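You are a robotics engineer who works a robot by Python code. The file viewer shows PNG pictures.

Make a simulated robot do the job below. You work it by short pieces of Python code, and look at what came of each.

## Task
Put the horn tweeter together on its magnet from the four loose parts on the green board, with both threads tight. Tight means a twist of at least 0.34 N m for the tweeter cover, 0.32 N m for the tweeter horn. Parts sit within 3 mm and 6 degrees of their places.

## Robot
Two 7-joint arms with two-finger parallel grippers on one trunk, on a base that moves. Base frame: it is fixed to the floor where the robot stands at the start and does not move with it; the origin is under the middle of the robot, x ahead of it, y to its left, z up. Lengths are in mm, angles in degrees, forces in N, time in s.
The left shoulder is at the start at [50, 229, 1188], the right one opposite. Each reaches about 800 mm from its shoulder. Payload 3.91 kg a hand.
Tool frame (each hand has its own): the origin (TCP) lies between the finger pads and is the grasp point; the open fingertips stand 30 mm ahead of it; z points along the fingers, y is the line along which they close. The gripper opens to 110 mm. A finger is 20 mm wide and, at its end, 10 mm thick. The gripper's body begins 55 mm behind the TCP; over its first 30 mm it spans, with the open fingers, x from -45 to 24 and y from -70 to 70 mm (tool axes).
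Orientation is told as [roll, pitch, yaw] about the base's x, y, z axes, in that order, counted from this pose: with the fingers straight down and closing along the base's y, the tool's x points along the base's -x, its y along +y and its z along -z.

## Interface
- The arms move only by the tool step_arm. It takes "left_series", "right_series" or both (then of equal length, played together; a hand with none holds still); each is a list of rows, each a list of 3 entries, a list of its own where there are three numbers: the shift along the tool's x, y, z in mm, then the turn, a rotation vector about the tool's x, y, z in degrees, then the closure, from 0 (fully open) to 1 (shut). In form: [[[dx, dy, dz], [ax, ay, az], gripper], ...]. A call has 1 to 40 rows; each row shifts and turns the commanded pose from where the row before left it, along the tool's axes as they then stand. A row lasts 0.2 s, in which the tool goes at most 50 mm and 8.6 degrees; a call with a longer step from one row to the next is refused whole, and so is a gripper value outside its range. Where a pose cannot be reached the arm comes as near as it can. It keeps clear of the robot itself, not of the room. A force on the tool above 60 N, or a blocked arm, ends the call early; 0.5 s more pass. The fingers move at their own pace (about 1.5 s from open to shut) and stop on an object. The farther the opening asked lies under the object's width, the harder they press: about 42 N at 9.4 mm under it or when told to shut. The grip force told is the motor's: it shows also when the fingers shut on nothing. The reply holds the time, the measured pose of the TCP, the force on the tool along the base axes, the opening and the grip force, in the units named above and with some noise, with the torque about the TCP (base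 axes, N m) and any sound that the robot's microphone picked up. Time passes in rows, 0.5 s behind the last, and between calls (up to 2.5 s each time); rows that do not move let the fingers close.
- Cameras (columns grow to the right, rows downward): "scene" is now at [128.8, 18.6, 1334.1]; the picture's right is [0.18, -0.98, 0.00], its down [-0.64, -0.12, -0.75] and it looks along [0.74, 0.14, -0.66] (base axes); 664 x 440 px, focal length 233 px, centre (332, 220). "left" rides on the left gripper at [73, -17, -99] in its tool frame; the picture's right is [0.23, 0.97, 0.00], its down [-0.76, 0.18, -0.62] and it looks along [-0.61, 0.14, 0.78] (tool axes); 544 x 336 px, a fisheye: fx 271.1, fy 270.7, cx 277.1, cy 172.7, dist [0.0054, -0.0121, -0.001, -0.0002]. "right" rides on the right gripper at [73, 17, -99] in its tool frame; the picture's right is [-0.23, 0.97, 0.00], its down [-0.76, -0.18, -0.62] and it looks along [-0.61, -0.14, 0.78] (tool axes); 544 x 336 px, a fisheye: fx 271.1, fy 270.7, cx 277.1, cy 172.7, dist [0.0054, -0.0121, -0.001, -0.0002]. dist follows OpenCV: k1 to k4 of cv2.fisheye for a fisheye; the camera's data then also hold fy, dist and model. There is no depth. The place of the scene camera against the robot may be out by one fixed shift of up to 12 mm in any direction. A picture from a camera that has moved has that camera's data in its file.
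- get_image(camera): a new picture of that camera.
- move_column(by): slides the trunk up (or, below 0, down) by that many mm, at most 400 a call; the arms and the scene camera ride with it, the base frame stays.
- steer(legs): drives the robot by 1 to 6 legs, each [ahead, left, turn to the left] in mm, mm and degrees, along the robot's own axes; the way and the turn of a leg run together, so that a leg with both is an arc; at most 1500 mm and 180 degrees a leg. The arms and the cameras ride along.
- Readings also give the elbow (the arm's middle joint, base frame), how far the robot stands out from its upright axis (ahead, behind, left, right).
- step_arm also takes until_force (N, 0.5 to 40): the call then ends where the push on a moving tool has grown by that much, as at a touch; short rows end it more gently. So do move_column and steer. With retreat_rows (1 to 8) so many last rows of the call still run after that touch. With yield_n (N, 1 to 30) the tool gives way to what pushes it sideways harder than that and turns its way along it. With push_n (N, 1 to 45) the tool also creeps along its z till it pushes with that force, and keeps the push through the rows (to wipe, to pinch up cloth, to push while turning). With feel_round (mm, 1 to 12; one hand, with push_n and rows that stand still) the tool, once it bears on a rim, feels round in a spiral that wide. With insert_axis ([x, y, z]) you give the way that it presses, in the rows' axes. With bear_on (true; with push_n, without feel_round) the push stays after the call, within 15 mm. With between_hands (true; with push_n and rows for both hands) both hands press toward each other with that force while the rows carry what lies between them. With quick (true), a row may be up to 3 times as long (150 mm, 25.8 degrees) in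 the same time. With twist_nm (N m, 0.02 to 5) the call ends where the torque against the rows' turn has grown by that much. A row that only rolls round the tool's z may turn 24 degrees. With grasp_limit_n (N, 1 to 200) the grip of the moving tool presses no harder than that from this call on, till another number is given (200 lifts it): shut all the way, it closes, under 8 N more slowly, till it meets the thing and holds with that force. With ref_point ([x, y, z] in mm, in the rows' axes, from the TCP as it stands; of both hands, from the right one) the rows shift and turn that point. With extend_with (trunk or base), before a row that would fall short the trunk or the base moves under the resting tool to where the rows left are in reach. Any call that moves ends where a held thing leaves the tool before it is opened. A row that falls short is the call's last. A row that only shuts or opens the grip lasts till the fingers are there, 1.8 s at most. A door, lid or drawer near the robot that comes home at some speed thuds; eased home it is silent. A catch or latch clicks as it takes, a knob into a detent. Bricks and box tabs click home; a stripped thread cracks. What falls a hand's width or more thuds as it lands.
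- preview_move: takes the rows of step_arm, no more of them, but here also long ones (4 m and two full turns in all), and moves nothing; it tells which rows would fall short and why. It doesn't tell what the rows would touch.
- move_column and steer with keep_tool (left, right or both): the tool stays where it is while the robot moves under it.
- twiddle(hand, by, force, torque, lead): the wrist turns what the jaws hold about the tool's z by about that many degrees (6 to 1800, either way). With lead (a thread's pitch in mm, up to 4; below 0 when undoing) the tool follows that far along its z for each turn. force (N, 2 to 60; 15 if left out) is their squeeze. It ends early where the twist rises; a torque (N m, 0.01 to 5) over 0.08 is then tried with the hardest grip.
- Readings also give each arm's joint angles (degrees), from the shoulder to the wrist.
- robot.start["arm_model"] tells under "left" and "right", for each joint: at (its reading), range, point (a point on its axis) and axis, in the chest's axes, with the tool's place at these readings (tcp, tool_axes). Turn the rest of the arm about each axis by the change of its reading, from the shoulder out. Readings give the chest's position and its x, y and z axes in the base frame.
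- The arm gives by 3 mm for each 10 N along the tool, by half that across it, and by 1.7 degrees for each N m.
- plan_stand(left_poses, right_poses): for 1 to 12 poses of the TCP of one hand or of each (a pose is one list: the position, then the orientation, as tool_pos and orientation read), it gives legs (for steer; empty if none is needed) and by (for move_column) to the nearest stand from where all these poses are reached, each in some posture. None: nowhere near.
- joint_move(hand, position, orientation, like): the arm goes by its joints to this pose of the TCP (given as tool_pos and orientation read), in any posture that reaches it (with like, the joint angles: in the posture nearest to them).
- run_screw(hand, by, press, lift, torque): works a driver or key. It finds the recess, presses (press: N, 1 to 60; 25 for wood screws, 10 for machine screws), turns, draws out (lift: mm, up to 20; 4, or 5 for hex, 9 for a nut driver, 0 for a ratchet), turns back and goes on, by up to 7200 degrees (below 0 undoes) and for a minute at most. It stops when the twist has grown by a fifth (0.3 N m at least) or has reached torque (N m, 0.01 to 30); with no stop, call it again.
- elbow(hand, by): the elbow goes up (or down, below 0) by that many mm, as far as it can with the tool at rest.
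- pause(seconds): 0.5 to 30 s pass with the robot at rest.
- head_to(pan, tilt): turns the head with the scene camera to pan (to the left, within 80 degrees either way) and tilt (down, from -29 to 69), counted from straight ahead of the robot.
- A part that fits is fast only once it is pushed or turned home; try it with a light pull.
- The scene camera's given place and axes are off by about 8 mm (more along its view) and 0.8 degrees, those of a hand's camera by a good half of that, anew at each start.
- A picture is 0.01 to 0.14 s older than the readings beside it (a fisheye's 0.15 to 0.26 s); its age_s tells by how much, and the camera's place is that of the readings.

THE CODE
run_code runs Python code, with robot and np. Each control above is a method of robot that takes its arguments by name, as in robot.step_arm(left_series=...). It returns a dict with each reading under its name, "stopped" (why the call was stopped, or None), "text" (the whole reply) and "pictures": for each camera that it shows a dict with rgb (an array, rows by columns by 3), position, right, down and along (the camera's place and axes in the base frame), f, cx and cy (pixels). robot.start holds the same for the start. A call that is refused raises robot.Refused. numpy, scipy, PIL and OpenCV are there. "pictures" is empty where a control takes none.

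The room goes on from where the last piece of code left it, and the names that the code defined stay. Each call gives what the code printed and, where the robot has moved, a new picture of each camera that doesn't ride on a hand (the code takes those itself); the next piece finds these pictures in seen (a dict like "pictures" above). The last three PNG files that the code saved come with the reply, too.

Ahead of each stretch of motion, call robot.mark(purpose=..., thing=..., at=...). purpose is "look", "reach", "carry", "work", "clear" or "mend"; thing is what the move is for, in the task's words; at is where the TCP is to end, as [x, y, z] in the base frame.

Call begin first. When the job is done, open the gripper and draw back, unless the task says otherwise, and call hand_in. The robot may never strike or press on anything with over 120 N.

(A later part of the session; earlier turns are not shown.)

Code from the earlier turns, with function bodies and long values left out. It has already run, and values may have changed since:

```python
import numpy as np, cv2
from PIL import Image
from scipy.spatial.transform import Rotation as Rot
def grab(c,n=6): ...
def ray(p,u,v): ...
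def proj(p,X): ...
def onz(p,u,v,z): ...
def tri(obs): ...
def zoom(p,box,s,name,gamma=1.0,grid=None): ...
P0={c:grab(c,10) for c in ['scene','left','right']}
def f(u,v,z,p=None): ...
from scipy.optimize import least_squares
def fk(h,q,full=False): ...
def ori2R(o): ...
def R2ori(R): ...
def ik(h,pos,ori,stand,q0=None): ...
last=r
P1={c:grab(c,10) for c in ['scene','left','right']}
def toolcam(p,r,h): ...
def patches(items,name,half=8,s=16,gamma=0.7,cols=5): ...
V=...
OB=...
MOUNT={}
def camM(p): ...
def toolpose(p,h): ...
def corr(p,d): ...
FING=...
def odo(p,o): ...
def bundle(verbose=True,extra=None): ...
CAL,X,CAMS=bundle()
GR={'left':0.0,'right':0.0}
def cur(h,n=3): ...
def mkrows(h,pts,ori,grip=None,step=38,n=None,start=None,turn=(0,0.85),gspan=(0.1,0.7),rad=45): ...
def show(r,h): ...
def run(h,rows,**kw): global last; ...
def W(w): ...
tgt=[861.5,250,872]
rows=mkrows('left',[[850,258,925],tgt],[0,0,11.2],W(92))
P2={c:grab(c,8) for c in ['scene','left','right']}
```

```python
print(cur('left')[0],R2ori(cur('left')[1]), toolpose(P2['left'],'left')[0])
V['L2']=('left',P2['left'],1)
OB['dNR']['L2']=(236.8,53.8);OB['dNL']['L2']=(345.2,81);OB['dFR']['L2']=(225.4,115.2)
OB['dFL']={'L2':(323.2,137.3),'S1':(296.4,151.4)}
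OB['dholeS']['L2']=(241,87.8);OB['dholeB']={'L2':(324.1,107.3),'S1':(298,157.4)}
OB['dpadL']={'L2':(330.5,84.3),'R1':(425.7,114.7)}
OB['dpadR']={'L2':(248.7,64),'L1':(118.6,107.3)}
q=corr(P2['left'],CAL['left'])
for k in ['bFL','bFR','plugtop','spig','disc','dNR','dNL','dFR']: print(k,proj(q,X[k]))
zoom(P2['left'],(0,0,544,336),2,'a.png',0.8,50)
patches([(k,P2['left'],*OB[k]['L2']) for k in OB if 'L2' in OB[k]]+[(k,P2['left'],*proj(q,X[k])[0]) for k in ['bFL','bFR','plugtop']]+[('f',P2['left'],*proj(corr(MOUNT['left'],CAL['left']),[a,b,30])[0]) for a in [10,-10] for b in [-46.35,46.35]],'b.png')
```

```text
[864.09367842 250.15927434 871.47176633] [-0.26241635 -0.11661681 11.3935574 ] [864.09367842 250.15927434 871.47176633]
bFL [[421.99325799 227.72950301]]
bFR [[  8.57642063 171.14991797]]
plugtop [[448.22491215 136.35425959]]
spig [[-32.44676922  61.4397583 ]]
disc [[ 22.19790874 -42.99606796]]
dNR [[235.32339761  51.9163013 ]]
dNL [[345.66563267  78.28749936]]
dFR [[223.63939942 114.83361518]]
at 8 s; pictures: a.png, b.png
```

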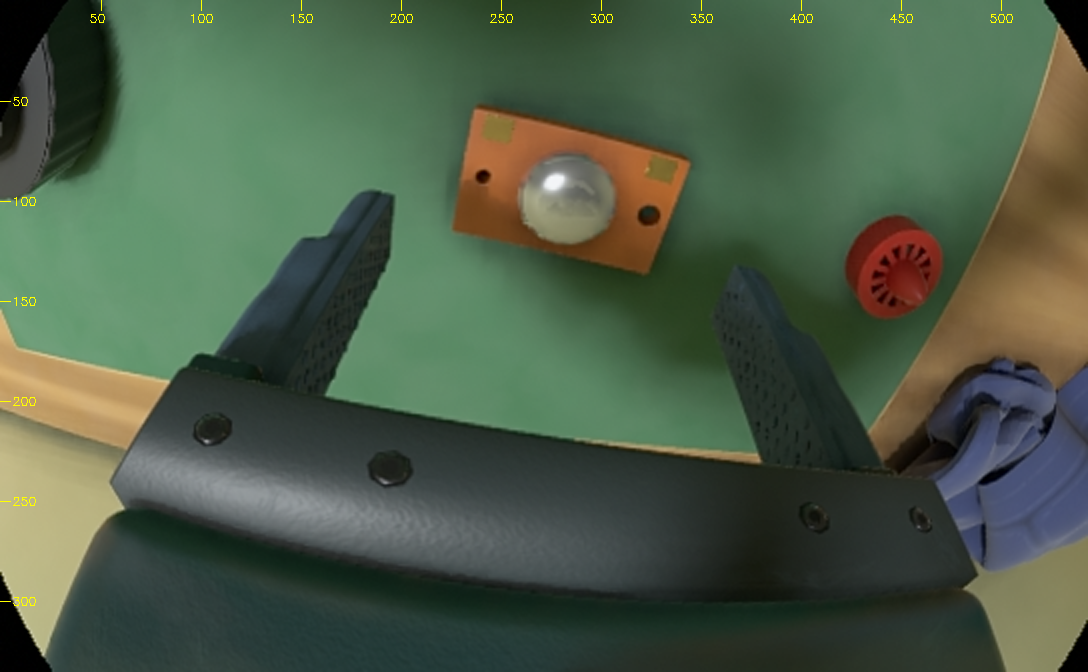

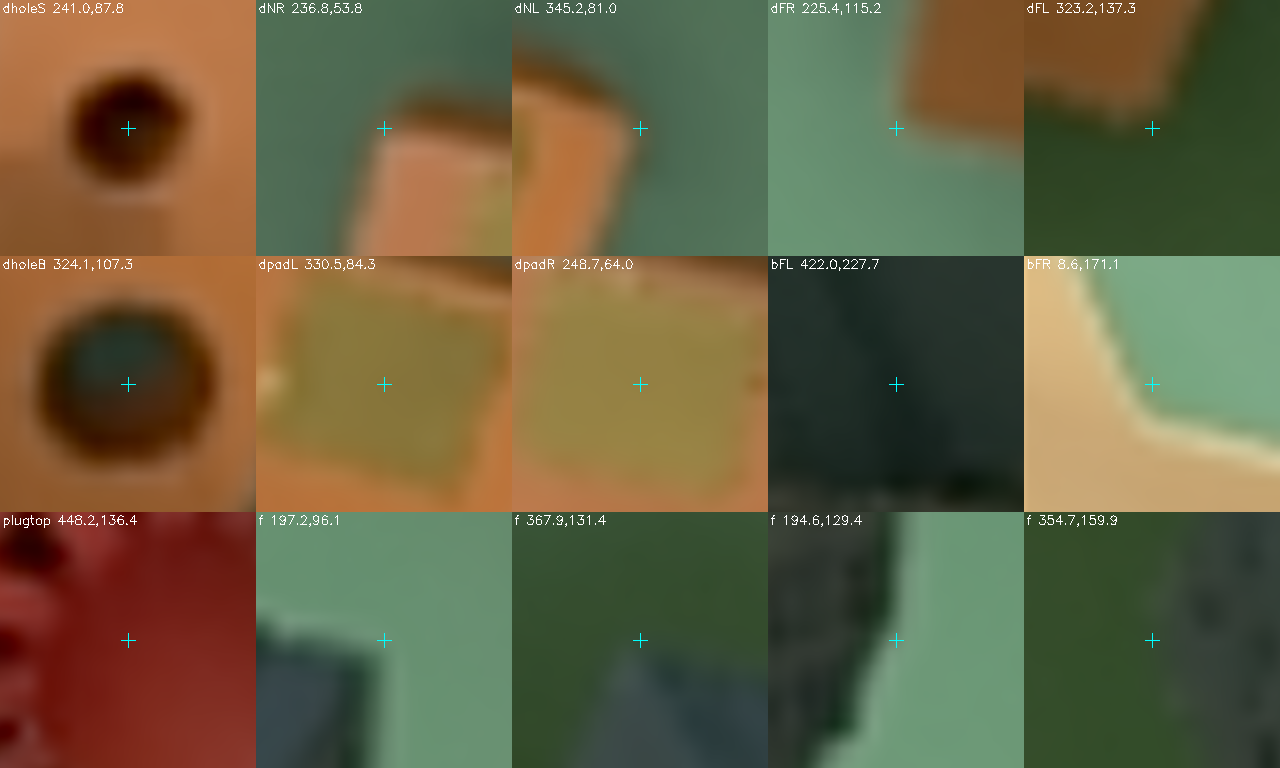

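```python
OB['bFR']['L2']=(9.1,172.9);OB['dFL']['L2']=(323.6,137.6);OB['dNL']['L2']=(345.2,80.5);OB['dpadR']['L2']=(248.5,64.1)
for h in FING: FING[h]=[((np.sign(a[0])*9.5,a[1],a[2]),b) for a,b in FING[h]]
FING['left']+=[((9.5,-46.35,30),(196.9,97.0)),((9.5,46.35,30),(367.6,131.8))]
import inspect
def extra(X):
    z=np.array([X[k][2] for k in ['dNL','dNR','dFL','dFR','dholeS','dholeB','dpadL','dpadR']])
    return np.r_[(z-z.mean())/0.15,(X['dNL']+X['dFR']-X['dNR']-X['dFL'])/0.1]
CAL,X,CAMS=bundle(extra=extra)
def plate(X):
    c=np.mean([X[k] for k in ['dNL','dNR','dFL','dFR']],0);a=(X['dNL']+X['dFL']-X['dNR']-X['dFR'])/2;b=(X['dFL']+X['dFR']-X['dNL']-X['dNR'])/2
    hh=X['dholeB']-X['dholeS']
    print('c',c,'len',np.linalg.norm(a),np.linalg.norm(b),'yaw',np.degrees(np.arctan2(-a[0],a[1])),np.degrees(np.arctan2(b[1],b[0])),'holes',(X['dholeB']+X['dholeS'])/2,np.linalg.norm(hh),np.degrees(np.arctan2(-hh[0],hh[1])))
plate(X)
# thickness from scene and right cameras
for dz in [0,3,4,5,6]:
    m=(X['dNL']+X['dNR'])/2-[0,0,dz]
    print(dz,proj(CAMS['S1'],m),proj(CAMS['L2'],m),proj(CAMS['R1'],X['dNL']-[0,0,dz]))
print(np.round(P1['scene']['rgb'][161:170,307]))
print(np.round(P2['left']['rgb'][60:70,292]))
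```

```text
scene [ 7.84 -2.08 -5.02 -0.3  -0.19 -0.09] sd [1.88 1.75 0.94 0.14 0.16 0.11]
left [-2.77  1.31  5.96  0.16  0.02  0.28] sd [0.33 0.37 0.43 0.13 0.11 0.09]
right [ 0.96  0.47  1.12 -0.21 -0.42  0.18] sd [0.41 0.43 0.53 0.13 0.11 0.1 ]
odo [-3.12 -0.11 -0.1 ] cost 35.928249471101694
bNL [459.5 333.5 784.8] [0.9 1.1 1.3] {'S0': [-0.4, 0.3], 'L0': [-0.2, -0.1], 'R0': [0.2, 0.3], 'S1': [0.1, 0.1]}
bNR [ 601.8 -180.8  784.9] [1.1 1.1 1.3] {'S0': [0.1, -0.2], 'L0': [-0.1, 0.2], 'R0': [-0.1, -0.2], 'S1': [-0.1, -0.0]}
bFL [938.6 467.3 784.9] [1.3 1.  1.3] {'S1': [0.2, -0.3], 'L1': [0.0, 0.3], 'R1': [-0.2, -0.3], 'R0': [0.1, -0.3]}
bFR [1081.1  -49.9  784.9] [1.7 1.2 1.3] {'S0': [0.3, 0.4], 'S1': [-0.2, -0.1], 'L1': [-0.3, 0.2], 'R1': [0.1, 0.4], 'L2': [0.1, -0.4]}
r1L [551.3 274.9 794. ] [0.9 1.  1.4] {'S0': [0.1, -0.1], 'L0': [0.1, 0.1], 'R0': [-0.3, -0.0], 'S1': [-0.1, 0.1]}
r1R [570.1 206.2 794. ] [0.9 0.9 1.4] {'S0': [0.0, -0.0], 'L0': [-0.0, -0.1], 'R0': [0.3, 0.2], 'S1': [0.1, 0.1]}
r2L [597.7 288.  794. ] [1.  1.  1.4] {'S0': [0.1, -0.0], 'L0': [0.2, 0.0], 'R0': [-0.4, -0.1], 'S1': [-0.1, -0.1]}
r2R [616.4 219.1 794. ] [1.  0.8 1.4] {'S0': [-0.1, -0.0], 'L0': [-0.2, 0.0], 'R0': [0.3, 0.0], 'S1': [0.1, 0.0]}
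disc [810.3  -2.8 792.3] [0.8 0.8 1.6] {'S1': [0.0, 0.1], 'L1': [-0.1, -0.0], 'R1': [0.0, 0.1]}
spig [883.    8.5 853. ] [1.1 0.7 1.4] {'S0': [-0.1, 0.0], 'S1': [0.1, -0.1], 'L1': [-0.0, 0.3], 'R1': [-0.0, -0.2]}
magc [643.1 107.  820.2] [2.7 1.  4. ] {'S0': [-0.1, -0.0], 'S1': [0.1, 0.0]}
dholeS [867.7 222.6 799.4] [0.6 0.4 1.1] {'S1': [0.2, -0.1], 'L1': [0.3, -0.0], 'L2': [-0.0, -0.0]}
dNR [846.9 211.7 799.3] [0.5 0.4 1. ] {'S1': [-0.1, -0.3], 'L1': [-0.2, 0.1], 'L2': [-0.1, -0.4]}
dNL [834.1 282.3 799.3] [0.5 0.5 1.1] {'S1': [0.0, -0.2], 'R1': [-0.3, 0.3], 'L2': [0.3, 0.1]}
dFR [891.4 219.8 799.4] [0.7 0.4 1. ] {'S1': [-0.3, -0.0], 'L1': [0.3, -0.5], 'R1': [0.1, -0.1], 'L2': [-0.1, 0.6]}
plugtop [830.9 386.2 798.6] [0.8 0.7 1.2] {'S1': [0.1, 0.3], 'L1': [-0.0, 0.0], 'R1': [0.1, 0.1]}
dFL [878.7 290.4 799.4] [0.7 0.6 1.1] {'L2': [-0.0, -0.3], 'S1': [0.2, 0.2]}
dholeB [857.6 278.9 799.4] [0.6 0.6 1.1] {'L2': [-0.0, 0.0], 'S1': [-0.0, 0.0]}
dpadL [841.  274.6 799.3] [0.5 0.5 1.1] {'L2': [-0.1, -0.0], 'R1': [0.2, 0.0]}
dpadR [850.7 221.1 799.4] [0.6 0.4 1.1] {'L2': [-0.1, 0.1], 'L1': [0.2, -0.3]}
left [[0.2, 0.1], [0.1, 0.1], [-0.2, 0.3], [-0.2, -0.0], [0.3, -0.2], [-0.0, 0.3]]
right [[-0.5, -0.3], [-0.2, 0.2], [-0.2, 0.6], [0.2, -0.9]]
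c [862.77926605 251.04645131 799.34439025] len 71.75375050797722 45.281675505124 yaw 10.209828701051329 10.32570453761278 holes [862.63397417 250.77109875 799.36065896] 57.24177194572958 10.115134736496623
0 [[307.16088    163.86177867]] [[292.77178088  65.92358875]] [[431.9205367  110.74933984]]
3 [[307.2630866  164.71755418]] [[292.53281685  64.66903394]] [[430.92645547 109.73777729]]
4 [[307.29697219 165.00127808]] [[292.45476512  64.2598849 ]] [[430.59735485 109.40373643]]
5 [[307.33076676 165.28423984]] [[292.37749547  63.85513579]] [[430.26937817 109.07125397]]
6 [[307.36447067 165.56644252]] [[292.30099658  63.45471792]] [[429.94252185 108.740321  ]]
[[ 79.  56.  38.]
 [101.  58.  31.]
 [135.  82.  49.]
 [ 97.  51.  22.]
 [ 52.  27.   6.]
 [ 37.  33.  18.]
 [ 30.  40.  27.]
 [ 28.  45.  31.]
 [ 28.  48.  32.]]
[[ 33.  53.  39.]
 [ 34.  52.  37.]
 [ 37.  49.  34.]
 [ 44.  44.  27.]
 [ 52.  38.  18.]
 [ 66.  34.   9.]
 [117.  68.  37.]
 [138.  77.  42.]
 [140.  75.  39.]
 [139.  74.  38.]]
at 8 s; pictures: none, as the robot has not moved
```

```python
rows=mkrows('left',[[862.7,250.9,823.8]],[0,0,10.2],W(84),n=5)
run('left',rows)
print(cur('left')[0],R2ori(cur('left')[1]))
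P3={c:grab(c,8) for c in ['scene','left','right']}
zoom(P3['left'],(160,50,400,210),5,'a.png',0.7,10)
zoom(P3['scene'],(275,125,345,180),16,'b.png',0.7,10)
zoom(P3['right'],(360,80,480,170),9,'c.png',0.7,10)
```

```text
t 9.7 stopped None {'tool_pos': [859.9, 250.4, 821.6], 'orientation': [0.1, -0.1, 9.9], 'force': [-0.6, 1.3, 2.5], 'ft_torque': [-0.12, 0.06, 0.04], 'grip_width': 85.3, 'grasp_force': 0.0, 'joint angles': [80.9, 4.9, -90.3, 44.9, -95.8, 82.8, -144.6], 'elbow': [584.2, 360.5, 1049.5]}
  > left joints allow a turn about the tool's z of: [20.0, -320.0]
  > chest position: [298.0, 39.2, 1100.0]
[859.64038676 249.93411704 822.80005862] [ 0.10035607  0.02348309 10.05742339]
at 10 s; pictures: scene, a.png, b.png, c.png
```

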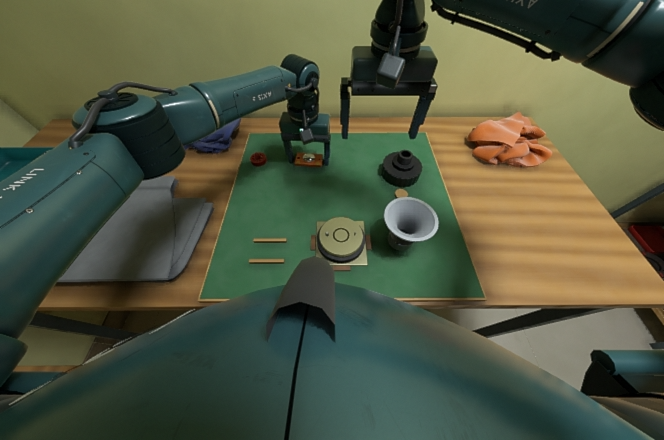

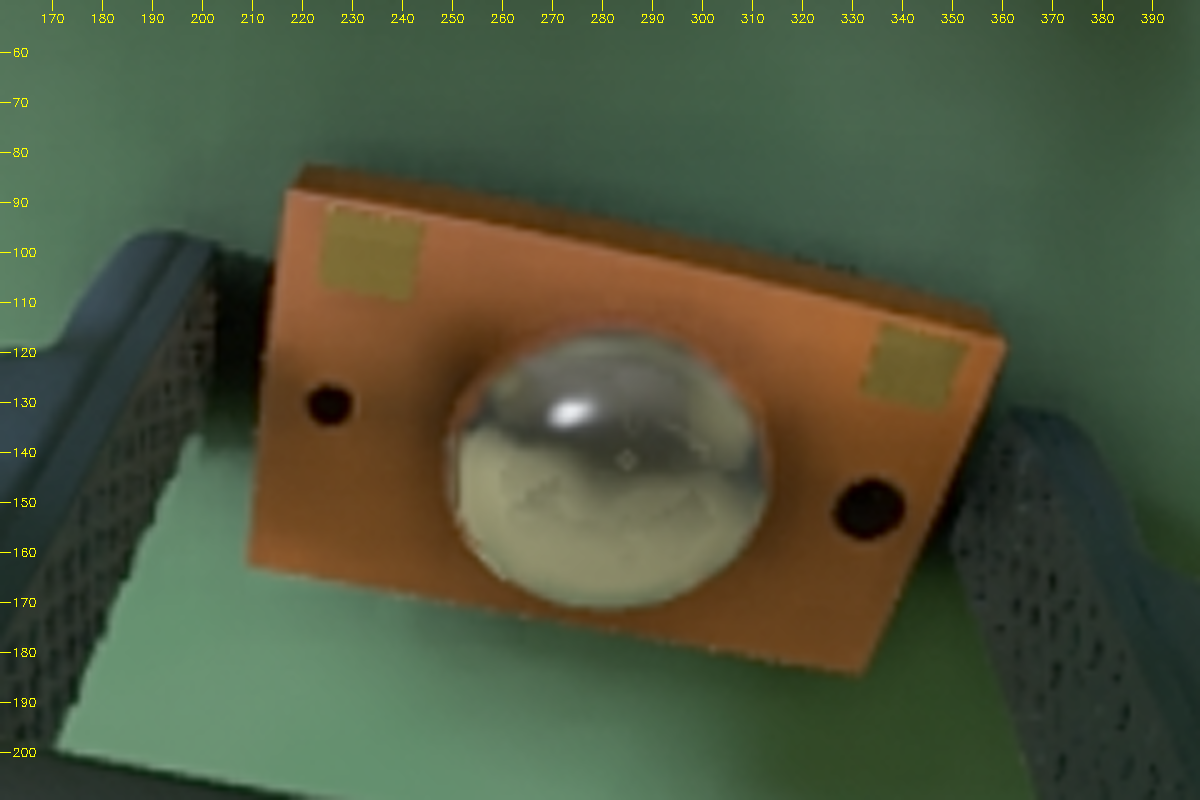

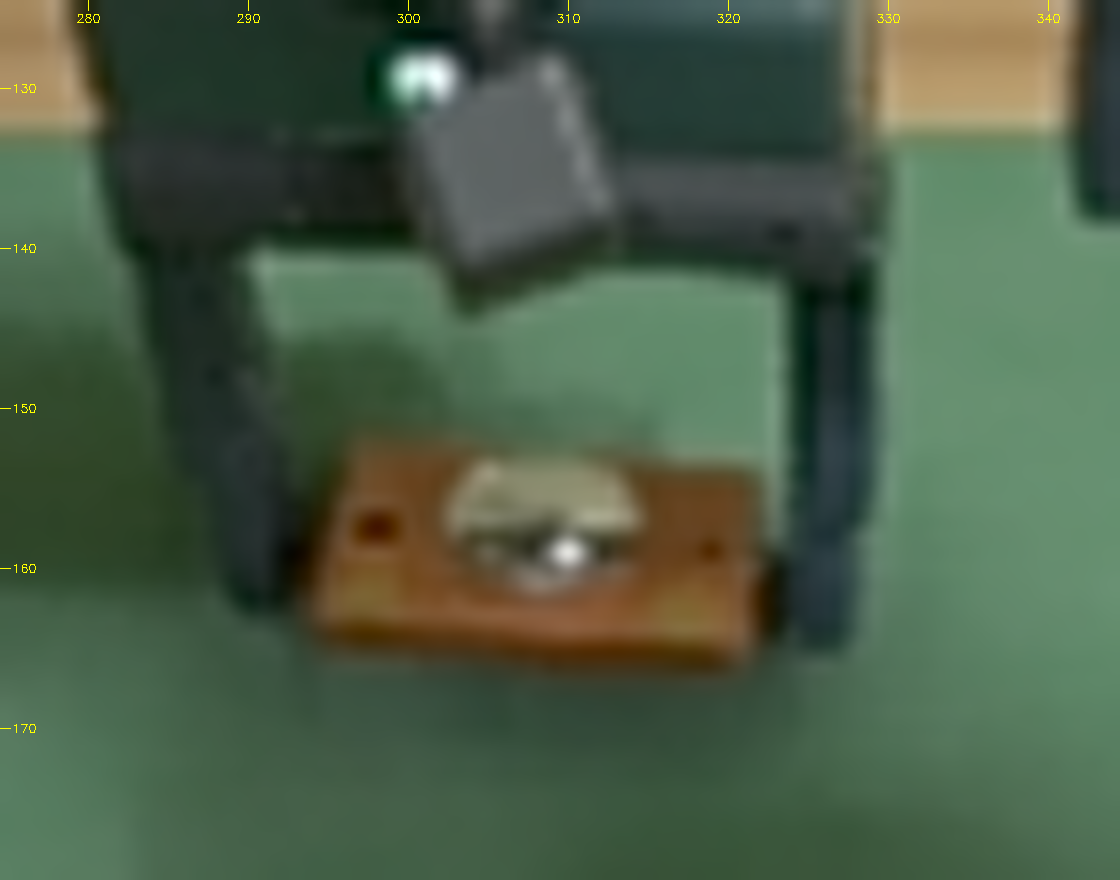

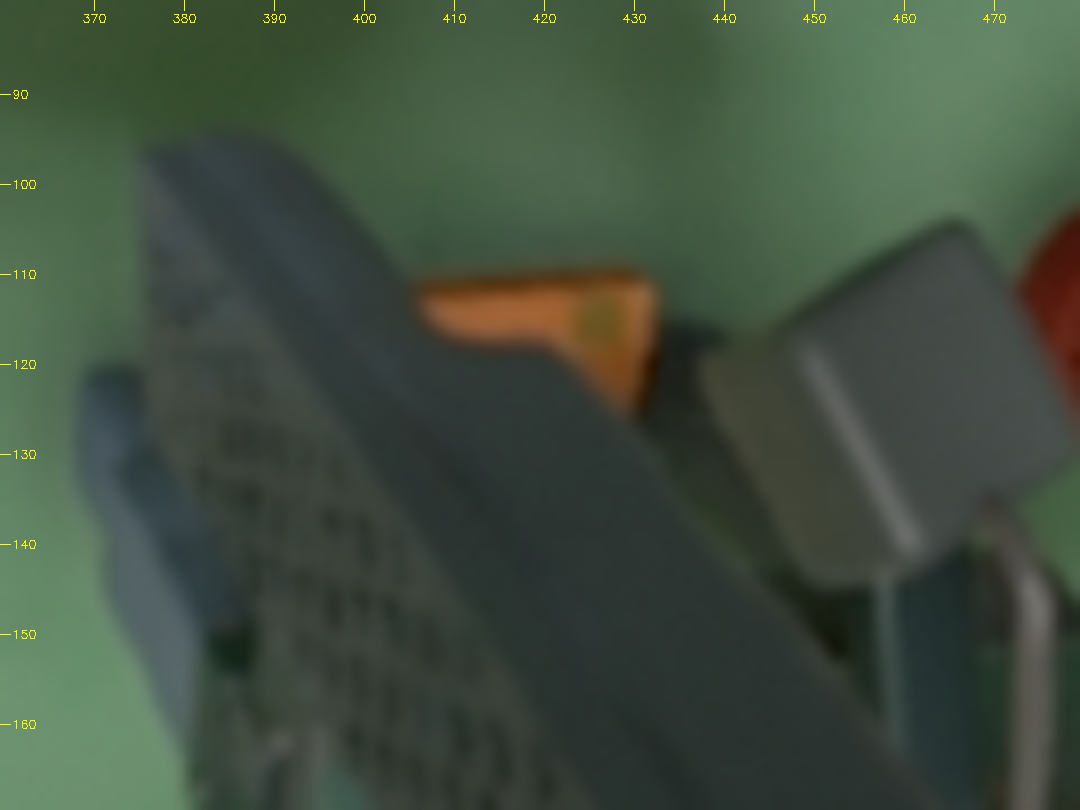

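```python
V['L3']=('left',P3['left'],1)
o3={'dNR':(216.8,87.2),'dNL':(361,118),'dFR':(208.8,162.8),'dFL':(332.3,185),'dholeS':(225.4,130.5),'dholeB':(333.5,151.4),'dpadL':(342.4,122.8),'dpadR':(233.7,100)}
for k in o3: OB[k]['L3']=o3[k]
patches([(k,P3['left'],*o3[k]) for k in o3]+[('f',P3['left'],*proj(corr(MOUNT['left'],CAL['left']),[a,b,30])[0]) for a in [9.5,-9.5] for b in [-42.6,42.6]],'b.png',gamma=0.55)
CAL,X,CAMS=bundle(extra=extra,verbose=False);print(CAL);plate(X)
def true_tool(q,h):
    m=corr(MOUNT[h],CAL[h]);U,_,Vt=np.linalg.svd(camM(q)@camM(m).T);Rt=U@Vt
    return q['position']-Rt@m['position'],Rt
t,Rt=true_tool(CAMS['L3'],'left');print(t,R2ori(Rt))
for k in o3: print(k,np.round(Rt.T@(X[k]-t),2),np.round(proj(CAMS['L3'],X[k])[0]-o3[k],2))
for dz in [4,5,6,7]: print(dz,proj(CAMS['L3'],X['dNR']-[0,0,dz]),proj(CAMS['L3'],X['dNL']-[0,0,dz]))
print(X['bFL'],X['magc'])
```

```text
{'scene': array([ 7.93022741, -2.70532484, -4.86725969, -0.3242682 , -0.19300302, -0.10069334]), 'left': array([-2.57634229,  1.3738976 ,  6.02599635,  0.19356669, -0.04798926,  0.25605068]), 'right': array([ 0.903325  ,  0.51773865,  0.96873316, -0.20182502, -0.40646909,  0.17998061])}
c [862.39533618 250.75593571 800.158879  ] len 71.58618690954626 44.90387333371833 yaw 10.125130253233996 10.409584824993413 holes [862.35896082 250.54720767 800.18814179] 57.25558580557078 10.084797519471692
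[859.728893   250.02442789 822.55668833] [ 0.09358439  0.02536156 10.06539708]
dNR [ 19.64 -35.7   22.4 ] [ 0.13 -0.14]
dNL [19.74 35.87 22.48] [ 0.15 -0.01]
dFR [-25.24 -35.45  22.33] [0.08 0.34]
dFL [-25.19  36.16  22.38] [-0.15 -0.17]
dholeS [ -2.7  -28.61  22.32] [ 0.18 -0.11]
dholeB [-2.68 28.65 22.42] [-0.1  -0.19]
dpadL [14.59 27.29 22.45] [-0.21  0.06]
dpadR [ 14.46 -26.95  22.34] [-0.08  0.23]
4 [[218.5297159   84.16090467]] [[359.10564494 114.45328361]]
5 [[218.91721785  83.46284141]] [[358.60765012 113.59651717]]
6 [[219.29984282  82.77464125]] [[358.11489123 112.75044872]]
7 [[219.67767558  82.09610807]] [[357.62729987 111.91490051]]
[937.8015554  466.50125242 785.86039801] [643.10373427 106.92818879 821.09319219]
at 10 s; pictures: b.png
```

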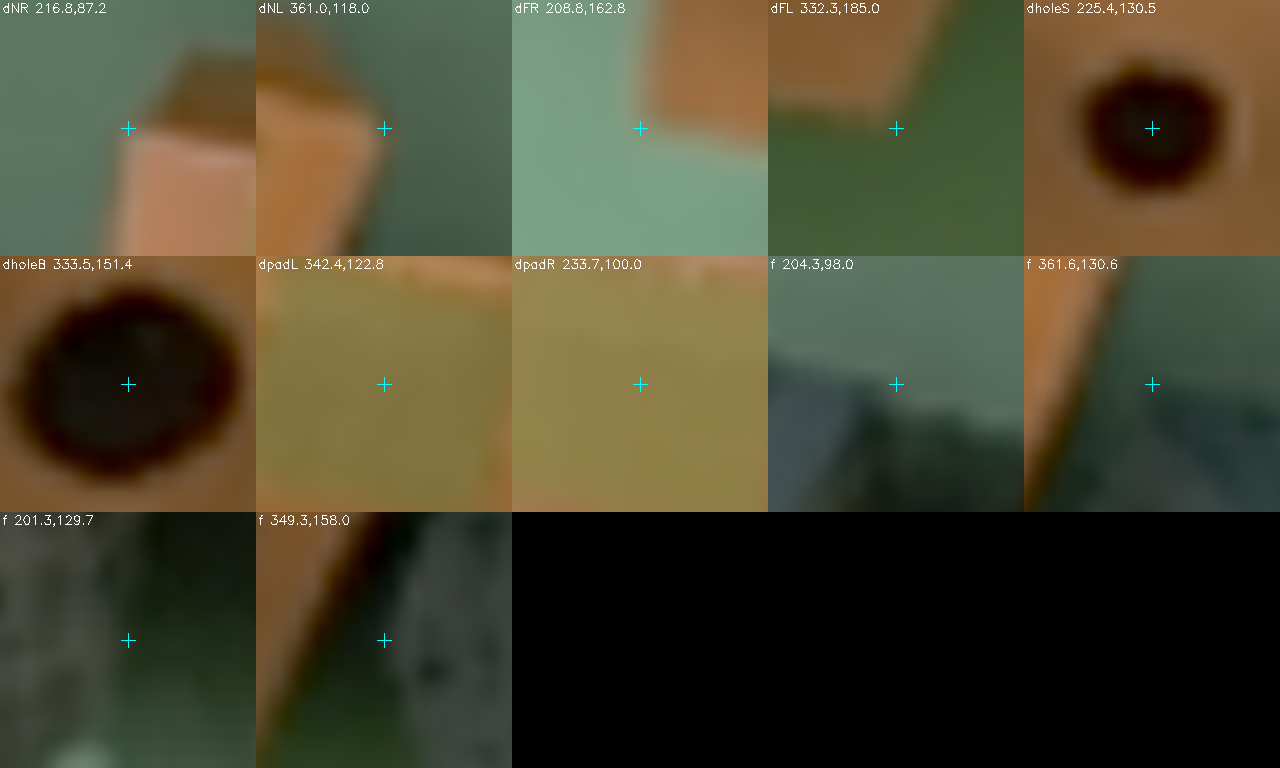

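```python
Z=[0,0,0]
rows=[[[-1.1,0.1,-0.6],Z,W(81)],[[-1.1,0.1,-0.5],Z,W(78)],[Z,Z,1.0],[Z,Z,1.0]]
run('left',rows,grasp_limit_n=22)
print(cur('left')[0],R2ori(cur('left')[1]))
P4={c:grab(c,6) for c in ['left']}
zoom(P4['left'],(160,50,400,210),5,'a.png',0.7,10)
```

```text
t 11.3 stopped None {'tool_pos': [862.6, 251.7, 823.6], 'orientation': [0.2, 0.1, 10.1], 'force': [-0.2, 1.5, -0.1], 'mean force': [0.32, -0.08, -0.34], 'ft_torque': [0.02, 0.04, 0.02], 'grip_width': 69.1, 'grasp_force': 20.2, 'joint angles': [81.1, 4.3, -90.3, 43.5, -95.6, 83.1, -145.4], 'elbow': [586.3, 354.0, 1053.1]}
  > left joints allow a turn about the tool's z of: [20.0, -320.0]
  > chest position: [298.2, 39.2, 1100.0]
[862.14480756 251.51934512 824.2595011 ] [0.22033116 0.08387236 9.97267033]
at 11 s; pictures: scene, a.png
```

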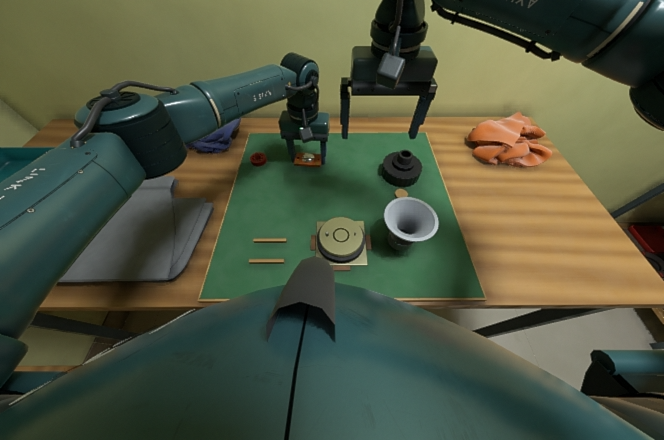

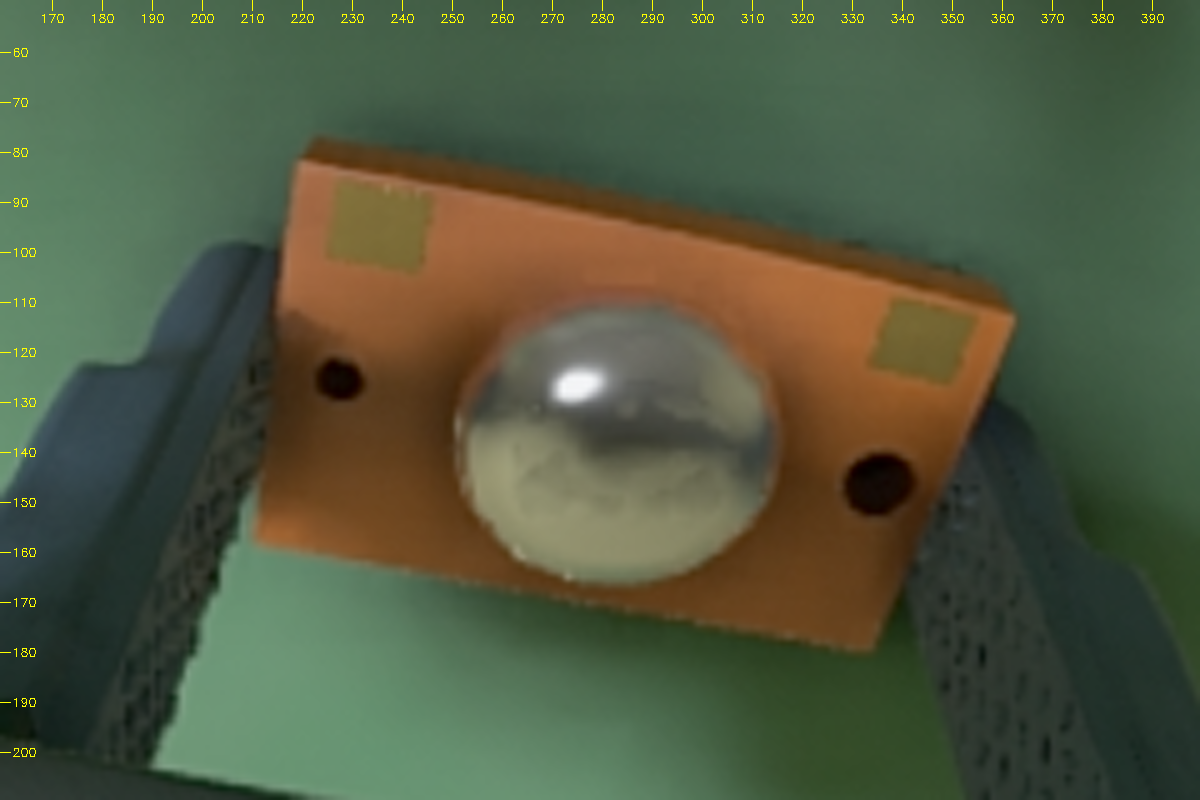

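```python
n3=np.array([0.964,0.266,0]);t3=np.array([-0.266,0.964,0])
mag=np.array([643.1,106.9,821])
tl=mag+35*n3+[0,0,68]
rl=mkrows('left',[[862.3,251.5,895],tl],[0,0,15.3],n=14,turn=(0.15,0.9))
rr_=mkrows('right',[[875,8,945],[882,8.5,905]],[0,0,15.3],n=8)
rr_+= [[Z,Z,0.0]]*(len(rl)-len(rr_))
print(robot.preview_move(left_series=rl,right_series=rr_)['text'])
robot.mark(purpose='carry',thing='tweeter diaphragm',at=[643,107,852])
last=robot.step_arm(left_series=rl,right_series=rr_);show(last,'left');show(last,'right')
P5={c:grab(c,8) for c in ['scene','left','right']}
print(tl,cur('left')[0],R2ori(cur('left')[1]));print(cur('right')[0],R2ori(cur('right')[1]))
zoom(P5['left'],(130,0,430,200),4,'a.png',0.8,10)
zoom(P5['left'],(0,0,544,336),2,'b.png',0.7,50)
zoom(P5['right'],(0,0,544,336),2,'c.png',0.7,50)
```

```text
every row is in reach
t 14.6 stopped None {'tool_pos': [678.4, 114.9, 887.1], 'orientation': [0.2, 0.0, 15.4], 'force': [-0.1, -0.4, -0.6], 'ft_torque': [0.01, 0.01, -0.02], 'grip_width': 69.1, 'grasp_force': 21.0, 'joint angles': [85.3, 12.0, -89.2, 100.4, -94.6, 90.8, -91.4], 'elbow': [573.7, 395.1, 1073.9]}
  > left joints allow a turn about the tool's z of: [80.0, -270.0]
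  > right joints allow a turn about the tool's z of: [310.0, -30.0]
  > chest position: [298.2, 39.2, 1100.0]
t 14.6 stopped None {'tool_pos': [881.8, 8.2, 906.2], 'orientation': [0.2, 0.2, 15.4], 'force': [-0.1, -0.2, 0.3], 'ft_torque': [0.04, -0.02, 0.02], 'grip_width': 110.0, 'grasp_force': 0.1, 'joint angles': [87.8, 31.5, -87.0, 75.1, -92.1, 91.3, -137.0], 'elbow': [712.0, -238.5, 1092.3]}
  > left joints allow a turn about the tool's z of: [80.0, -270.0]
  > right joints allow a turn about the tool's z of: [310.0, -30.0]
  > chest position: [298.2, 39.2, 1100.0]
[676.84 116.21 889.  ] [678.77064795 114.9203405  889.32746572] [ 0.13816472  0.01086153 15.2652436 ]
[882.68868745   8.92529545 906.80230139] [ 0.14946566  0.19986404 15.47540769]
at 15 s; pictures: scene, a.png, b.png, c.png
```

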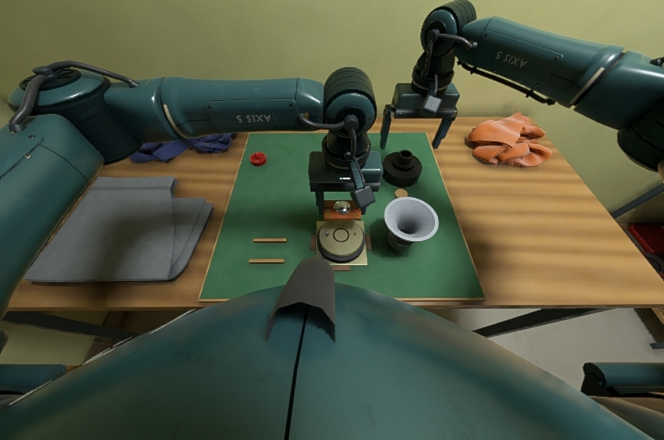

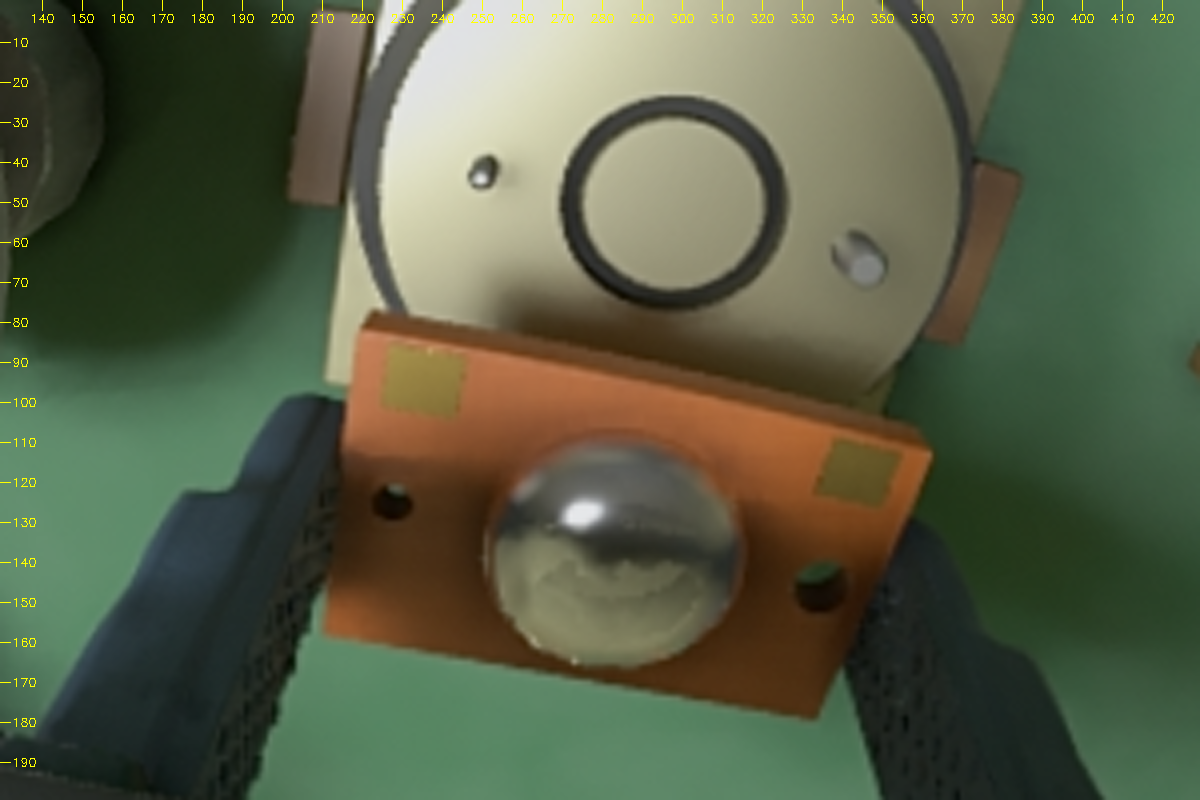

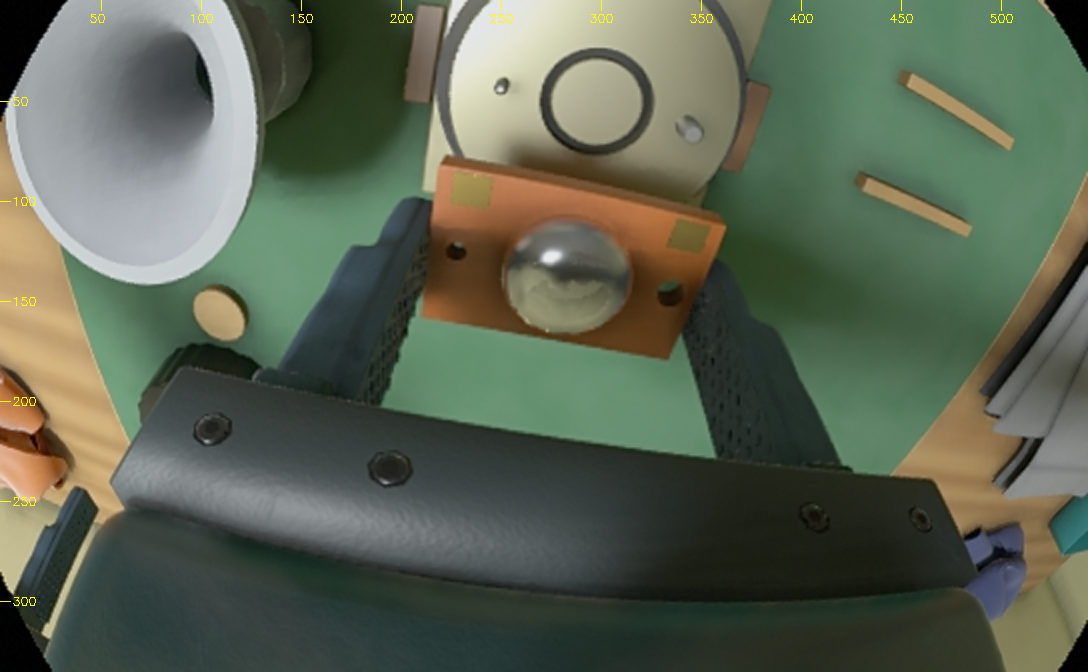

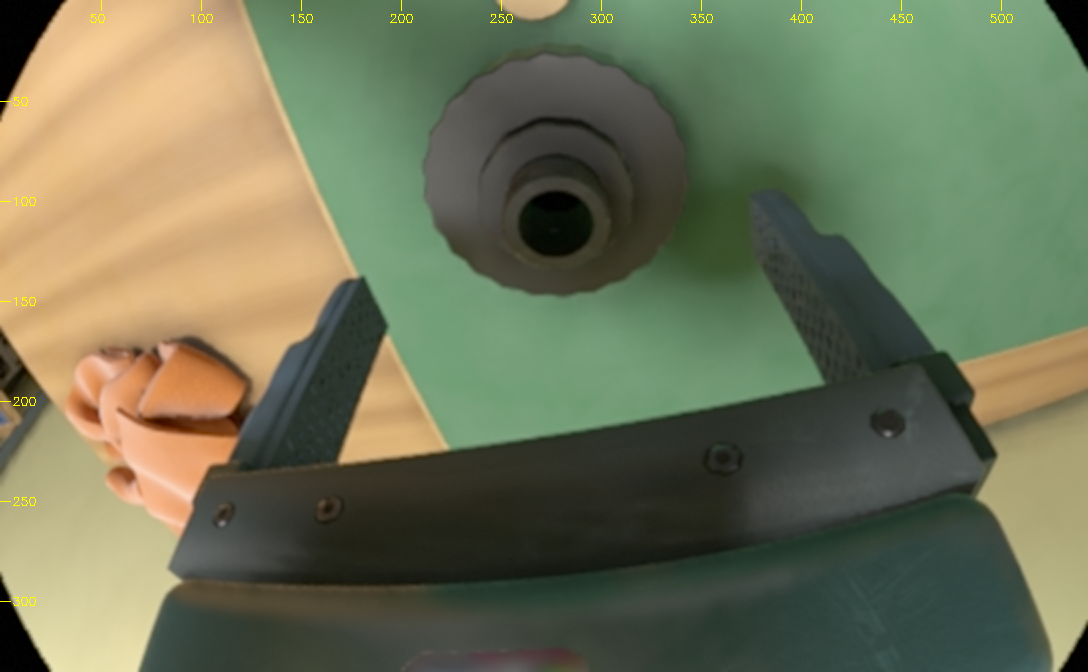

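```python
from scipy.ndimage import map_coordinates, gaussian_filter1d
def samp(p,Xs):
    uv=proj(p,Xs);return np.stack([map_coordinates(p['rgb'][:,:,k],[uv[:,1],uv[:,0]],order=3,mode='nearest') for k in range(3)],1),uv
def rect(p,c,half,s=8,yaw=15.3,gamma=0.7,circles=(),pts=()):
    a=np.radians(yaw);N=np.array([np.cos(a),np.sin(a),0]);T=np.array([-np.sin(a),np.cos(a),0])
    g=(np.arange(2*half*s)+0.5)/s-half;U,Vv=np.meshgrid(g,g)
    Xs=np.array(c)-U.reshape(-1,1)*T-Vv.reshape(-1,1)*N
    uv=proj(p,Xs).astype(np.float32).reshape(len(g),len(g),2)
    im=cv2.remap(p['rgb'].astype(np.float32),uv[:,:,0],uv[:,:,1],cv2.INTER_CUBIC)
    im=((np.clip(im,0,255)/255)**gamma*255).astype(np.uint8)
    for r in circles: cv2.circle(im,(half*s,half*s),int(round(r*s)),(0,255,255),1)
    for a_,b_ in pts: cv2.drawMarker(im,(int(round((half-b_)*s)),int(round((half-a_)*s))),(255,0,255),cv2.MARKER_CROSS,12,1)
    return im
def edgepts(p,c,r0,dr=1.5,angs=None,sign=0,wv=(1,1,1)):
    angs=np.radians(np.arange(0,360,5) if angs is None else np.array(angs));rs=np.arange(r0-dr,r0+dr+1e-6,0.05)
    D=np.stack([np.cos(angs),np.sin(angs),0*angs],1)
    Xs=np.array(c)+D[:,None,:]*rs[None,:,None]
    val,uv=samp(p,Xs.reshape(-1,3));val=val.reshape(len(angs),len(rs),3);uv=uv.reshape(len(angs),len(rs),2)
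    g=gaussian_filter1d(val,4,axis=1,order=1,mode='nearest')
    m=np.linalg.norm(g,axis=2) if sign==0 else sign*(g@np.array(wv))
    out=[];H,Wd=p['rgb'].shape[:2]
    for i in range(len(angs)):
        j=np.argmax(m[i])
        if 2<j<len(rs)-3 and uv[i,:,1].min()>1 and uv[i,:,0].min()>1 and uv[i,:,0].max()<Wd-2: out.append(uv[i,j])
    return np.array(out)
def circfit(p,uv,z):
    Pp=np.array([onz(p,u,v,z)[:2] for u,v in uv]);c=Pp.mean(0)
    A=np.c_[2*Pp,np.ones(len(Pp))];so=np.linalg.lstsq(A,(Pp**2).sum(1),rcond=None)[0];c=so[:2]
    s=least_squares(lambda x:np.linalg.norm(Pp-x[:2],axis=1)-x[2],[*c,np.linalg.norm(Pp-c,axis=1).mean()],loss='cauchy',f_scale=0.2)
    return np.array([s.x[0],s.x[1],z]),s.x[2],np.median(abs(s.fun)),len(Pp)
def fitc(p,c,r0,dr=1.5,angs=None,sign=0,wv=(1,1,1)):
    for it in range(3):
        uv=edgepts(p,c,r0,dr,angs,sign,wv);c,r0,e,n=circfit(p,uv,c[2])
    return c,r0,e,n
q=corr(P5['left'],CAL['left'])
c0=onz(q,297.8,50.5,821)
for r0,sg in [(13.5,-1),(16.8,1)]:
    c,r,e,n_=fitc(q,c0,r0,sign=sg);print(c,r,e,n_,proj(q,c))
uvc=proj(q,c)[0]
print(fitc(q,c0,45,2.5,angs=np.r_[65:150:3,245:320:3],sign=-1))
pr={k:proj(q,X[k])[0] for k in ['r1L','r1R','r2L','r2R','disc']}
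patches([(k,P5['left'],*pr[k]) for k in pr]+[('pinS',P5['left'],250,43.5),('pinB',P5['left'],346.5,66.5),('pinS',P1['scene'],354.3,232),('pinB',P1['scene'],326.3,232.3),('pinB',P0['left'],190.6,131.3),('pinB',P0['right'],433.6,123),('cFR',P5['left'],210.5,95),('cFR',P1['scene'],363.3,220.4),('spig',P5['right'],278,111.5),('spig',P5['scene'],405.2,153.2)],'b.png')
Image.fromarray(rect(q,c,60,9,circles=[13.5,16.8,45],pts=[(0,28.6),(0,-28.6)])).save('a.png')
zoom(P5['scene'],(300,180,385,275),11,'c.png',0.6,10)
```

```text
[644.48881579 108.21272366 821.        ] 13.610606949212997 0.03788735357965756 72 [[298.10344799  50.87547421]]
[644.4608976  108.27981313 821.        ] 17.262497520999045 0.05525000639832989 72 [[298.22316903  50.8891327 ]]
(array([644.41930168, 108.27764582, 821.        ]), np.float64(44.49582222307952), np.float64(0.08013515914016267), 50)
at 15 s; pictures: b.png, a.png, c.png
```

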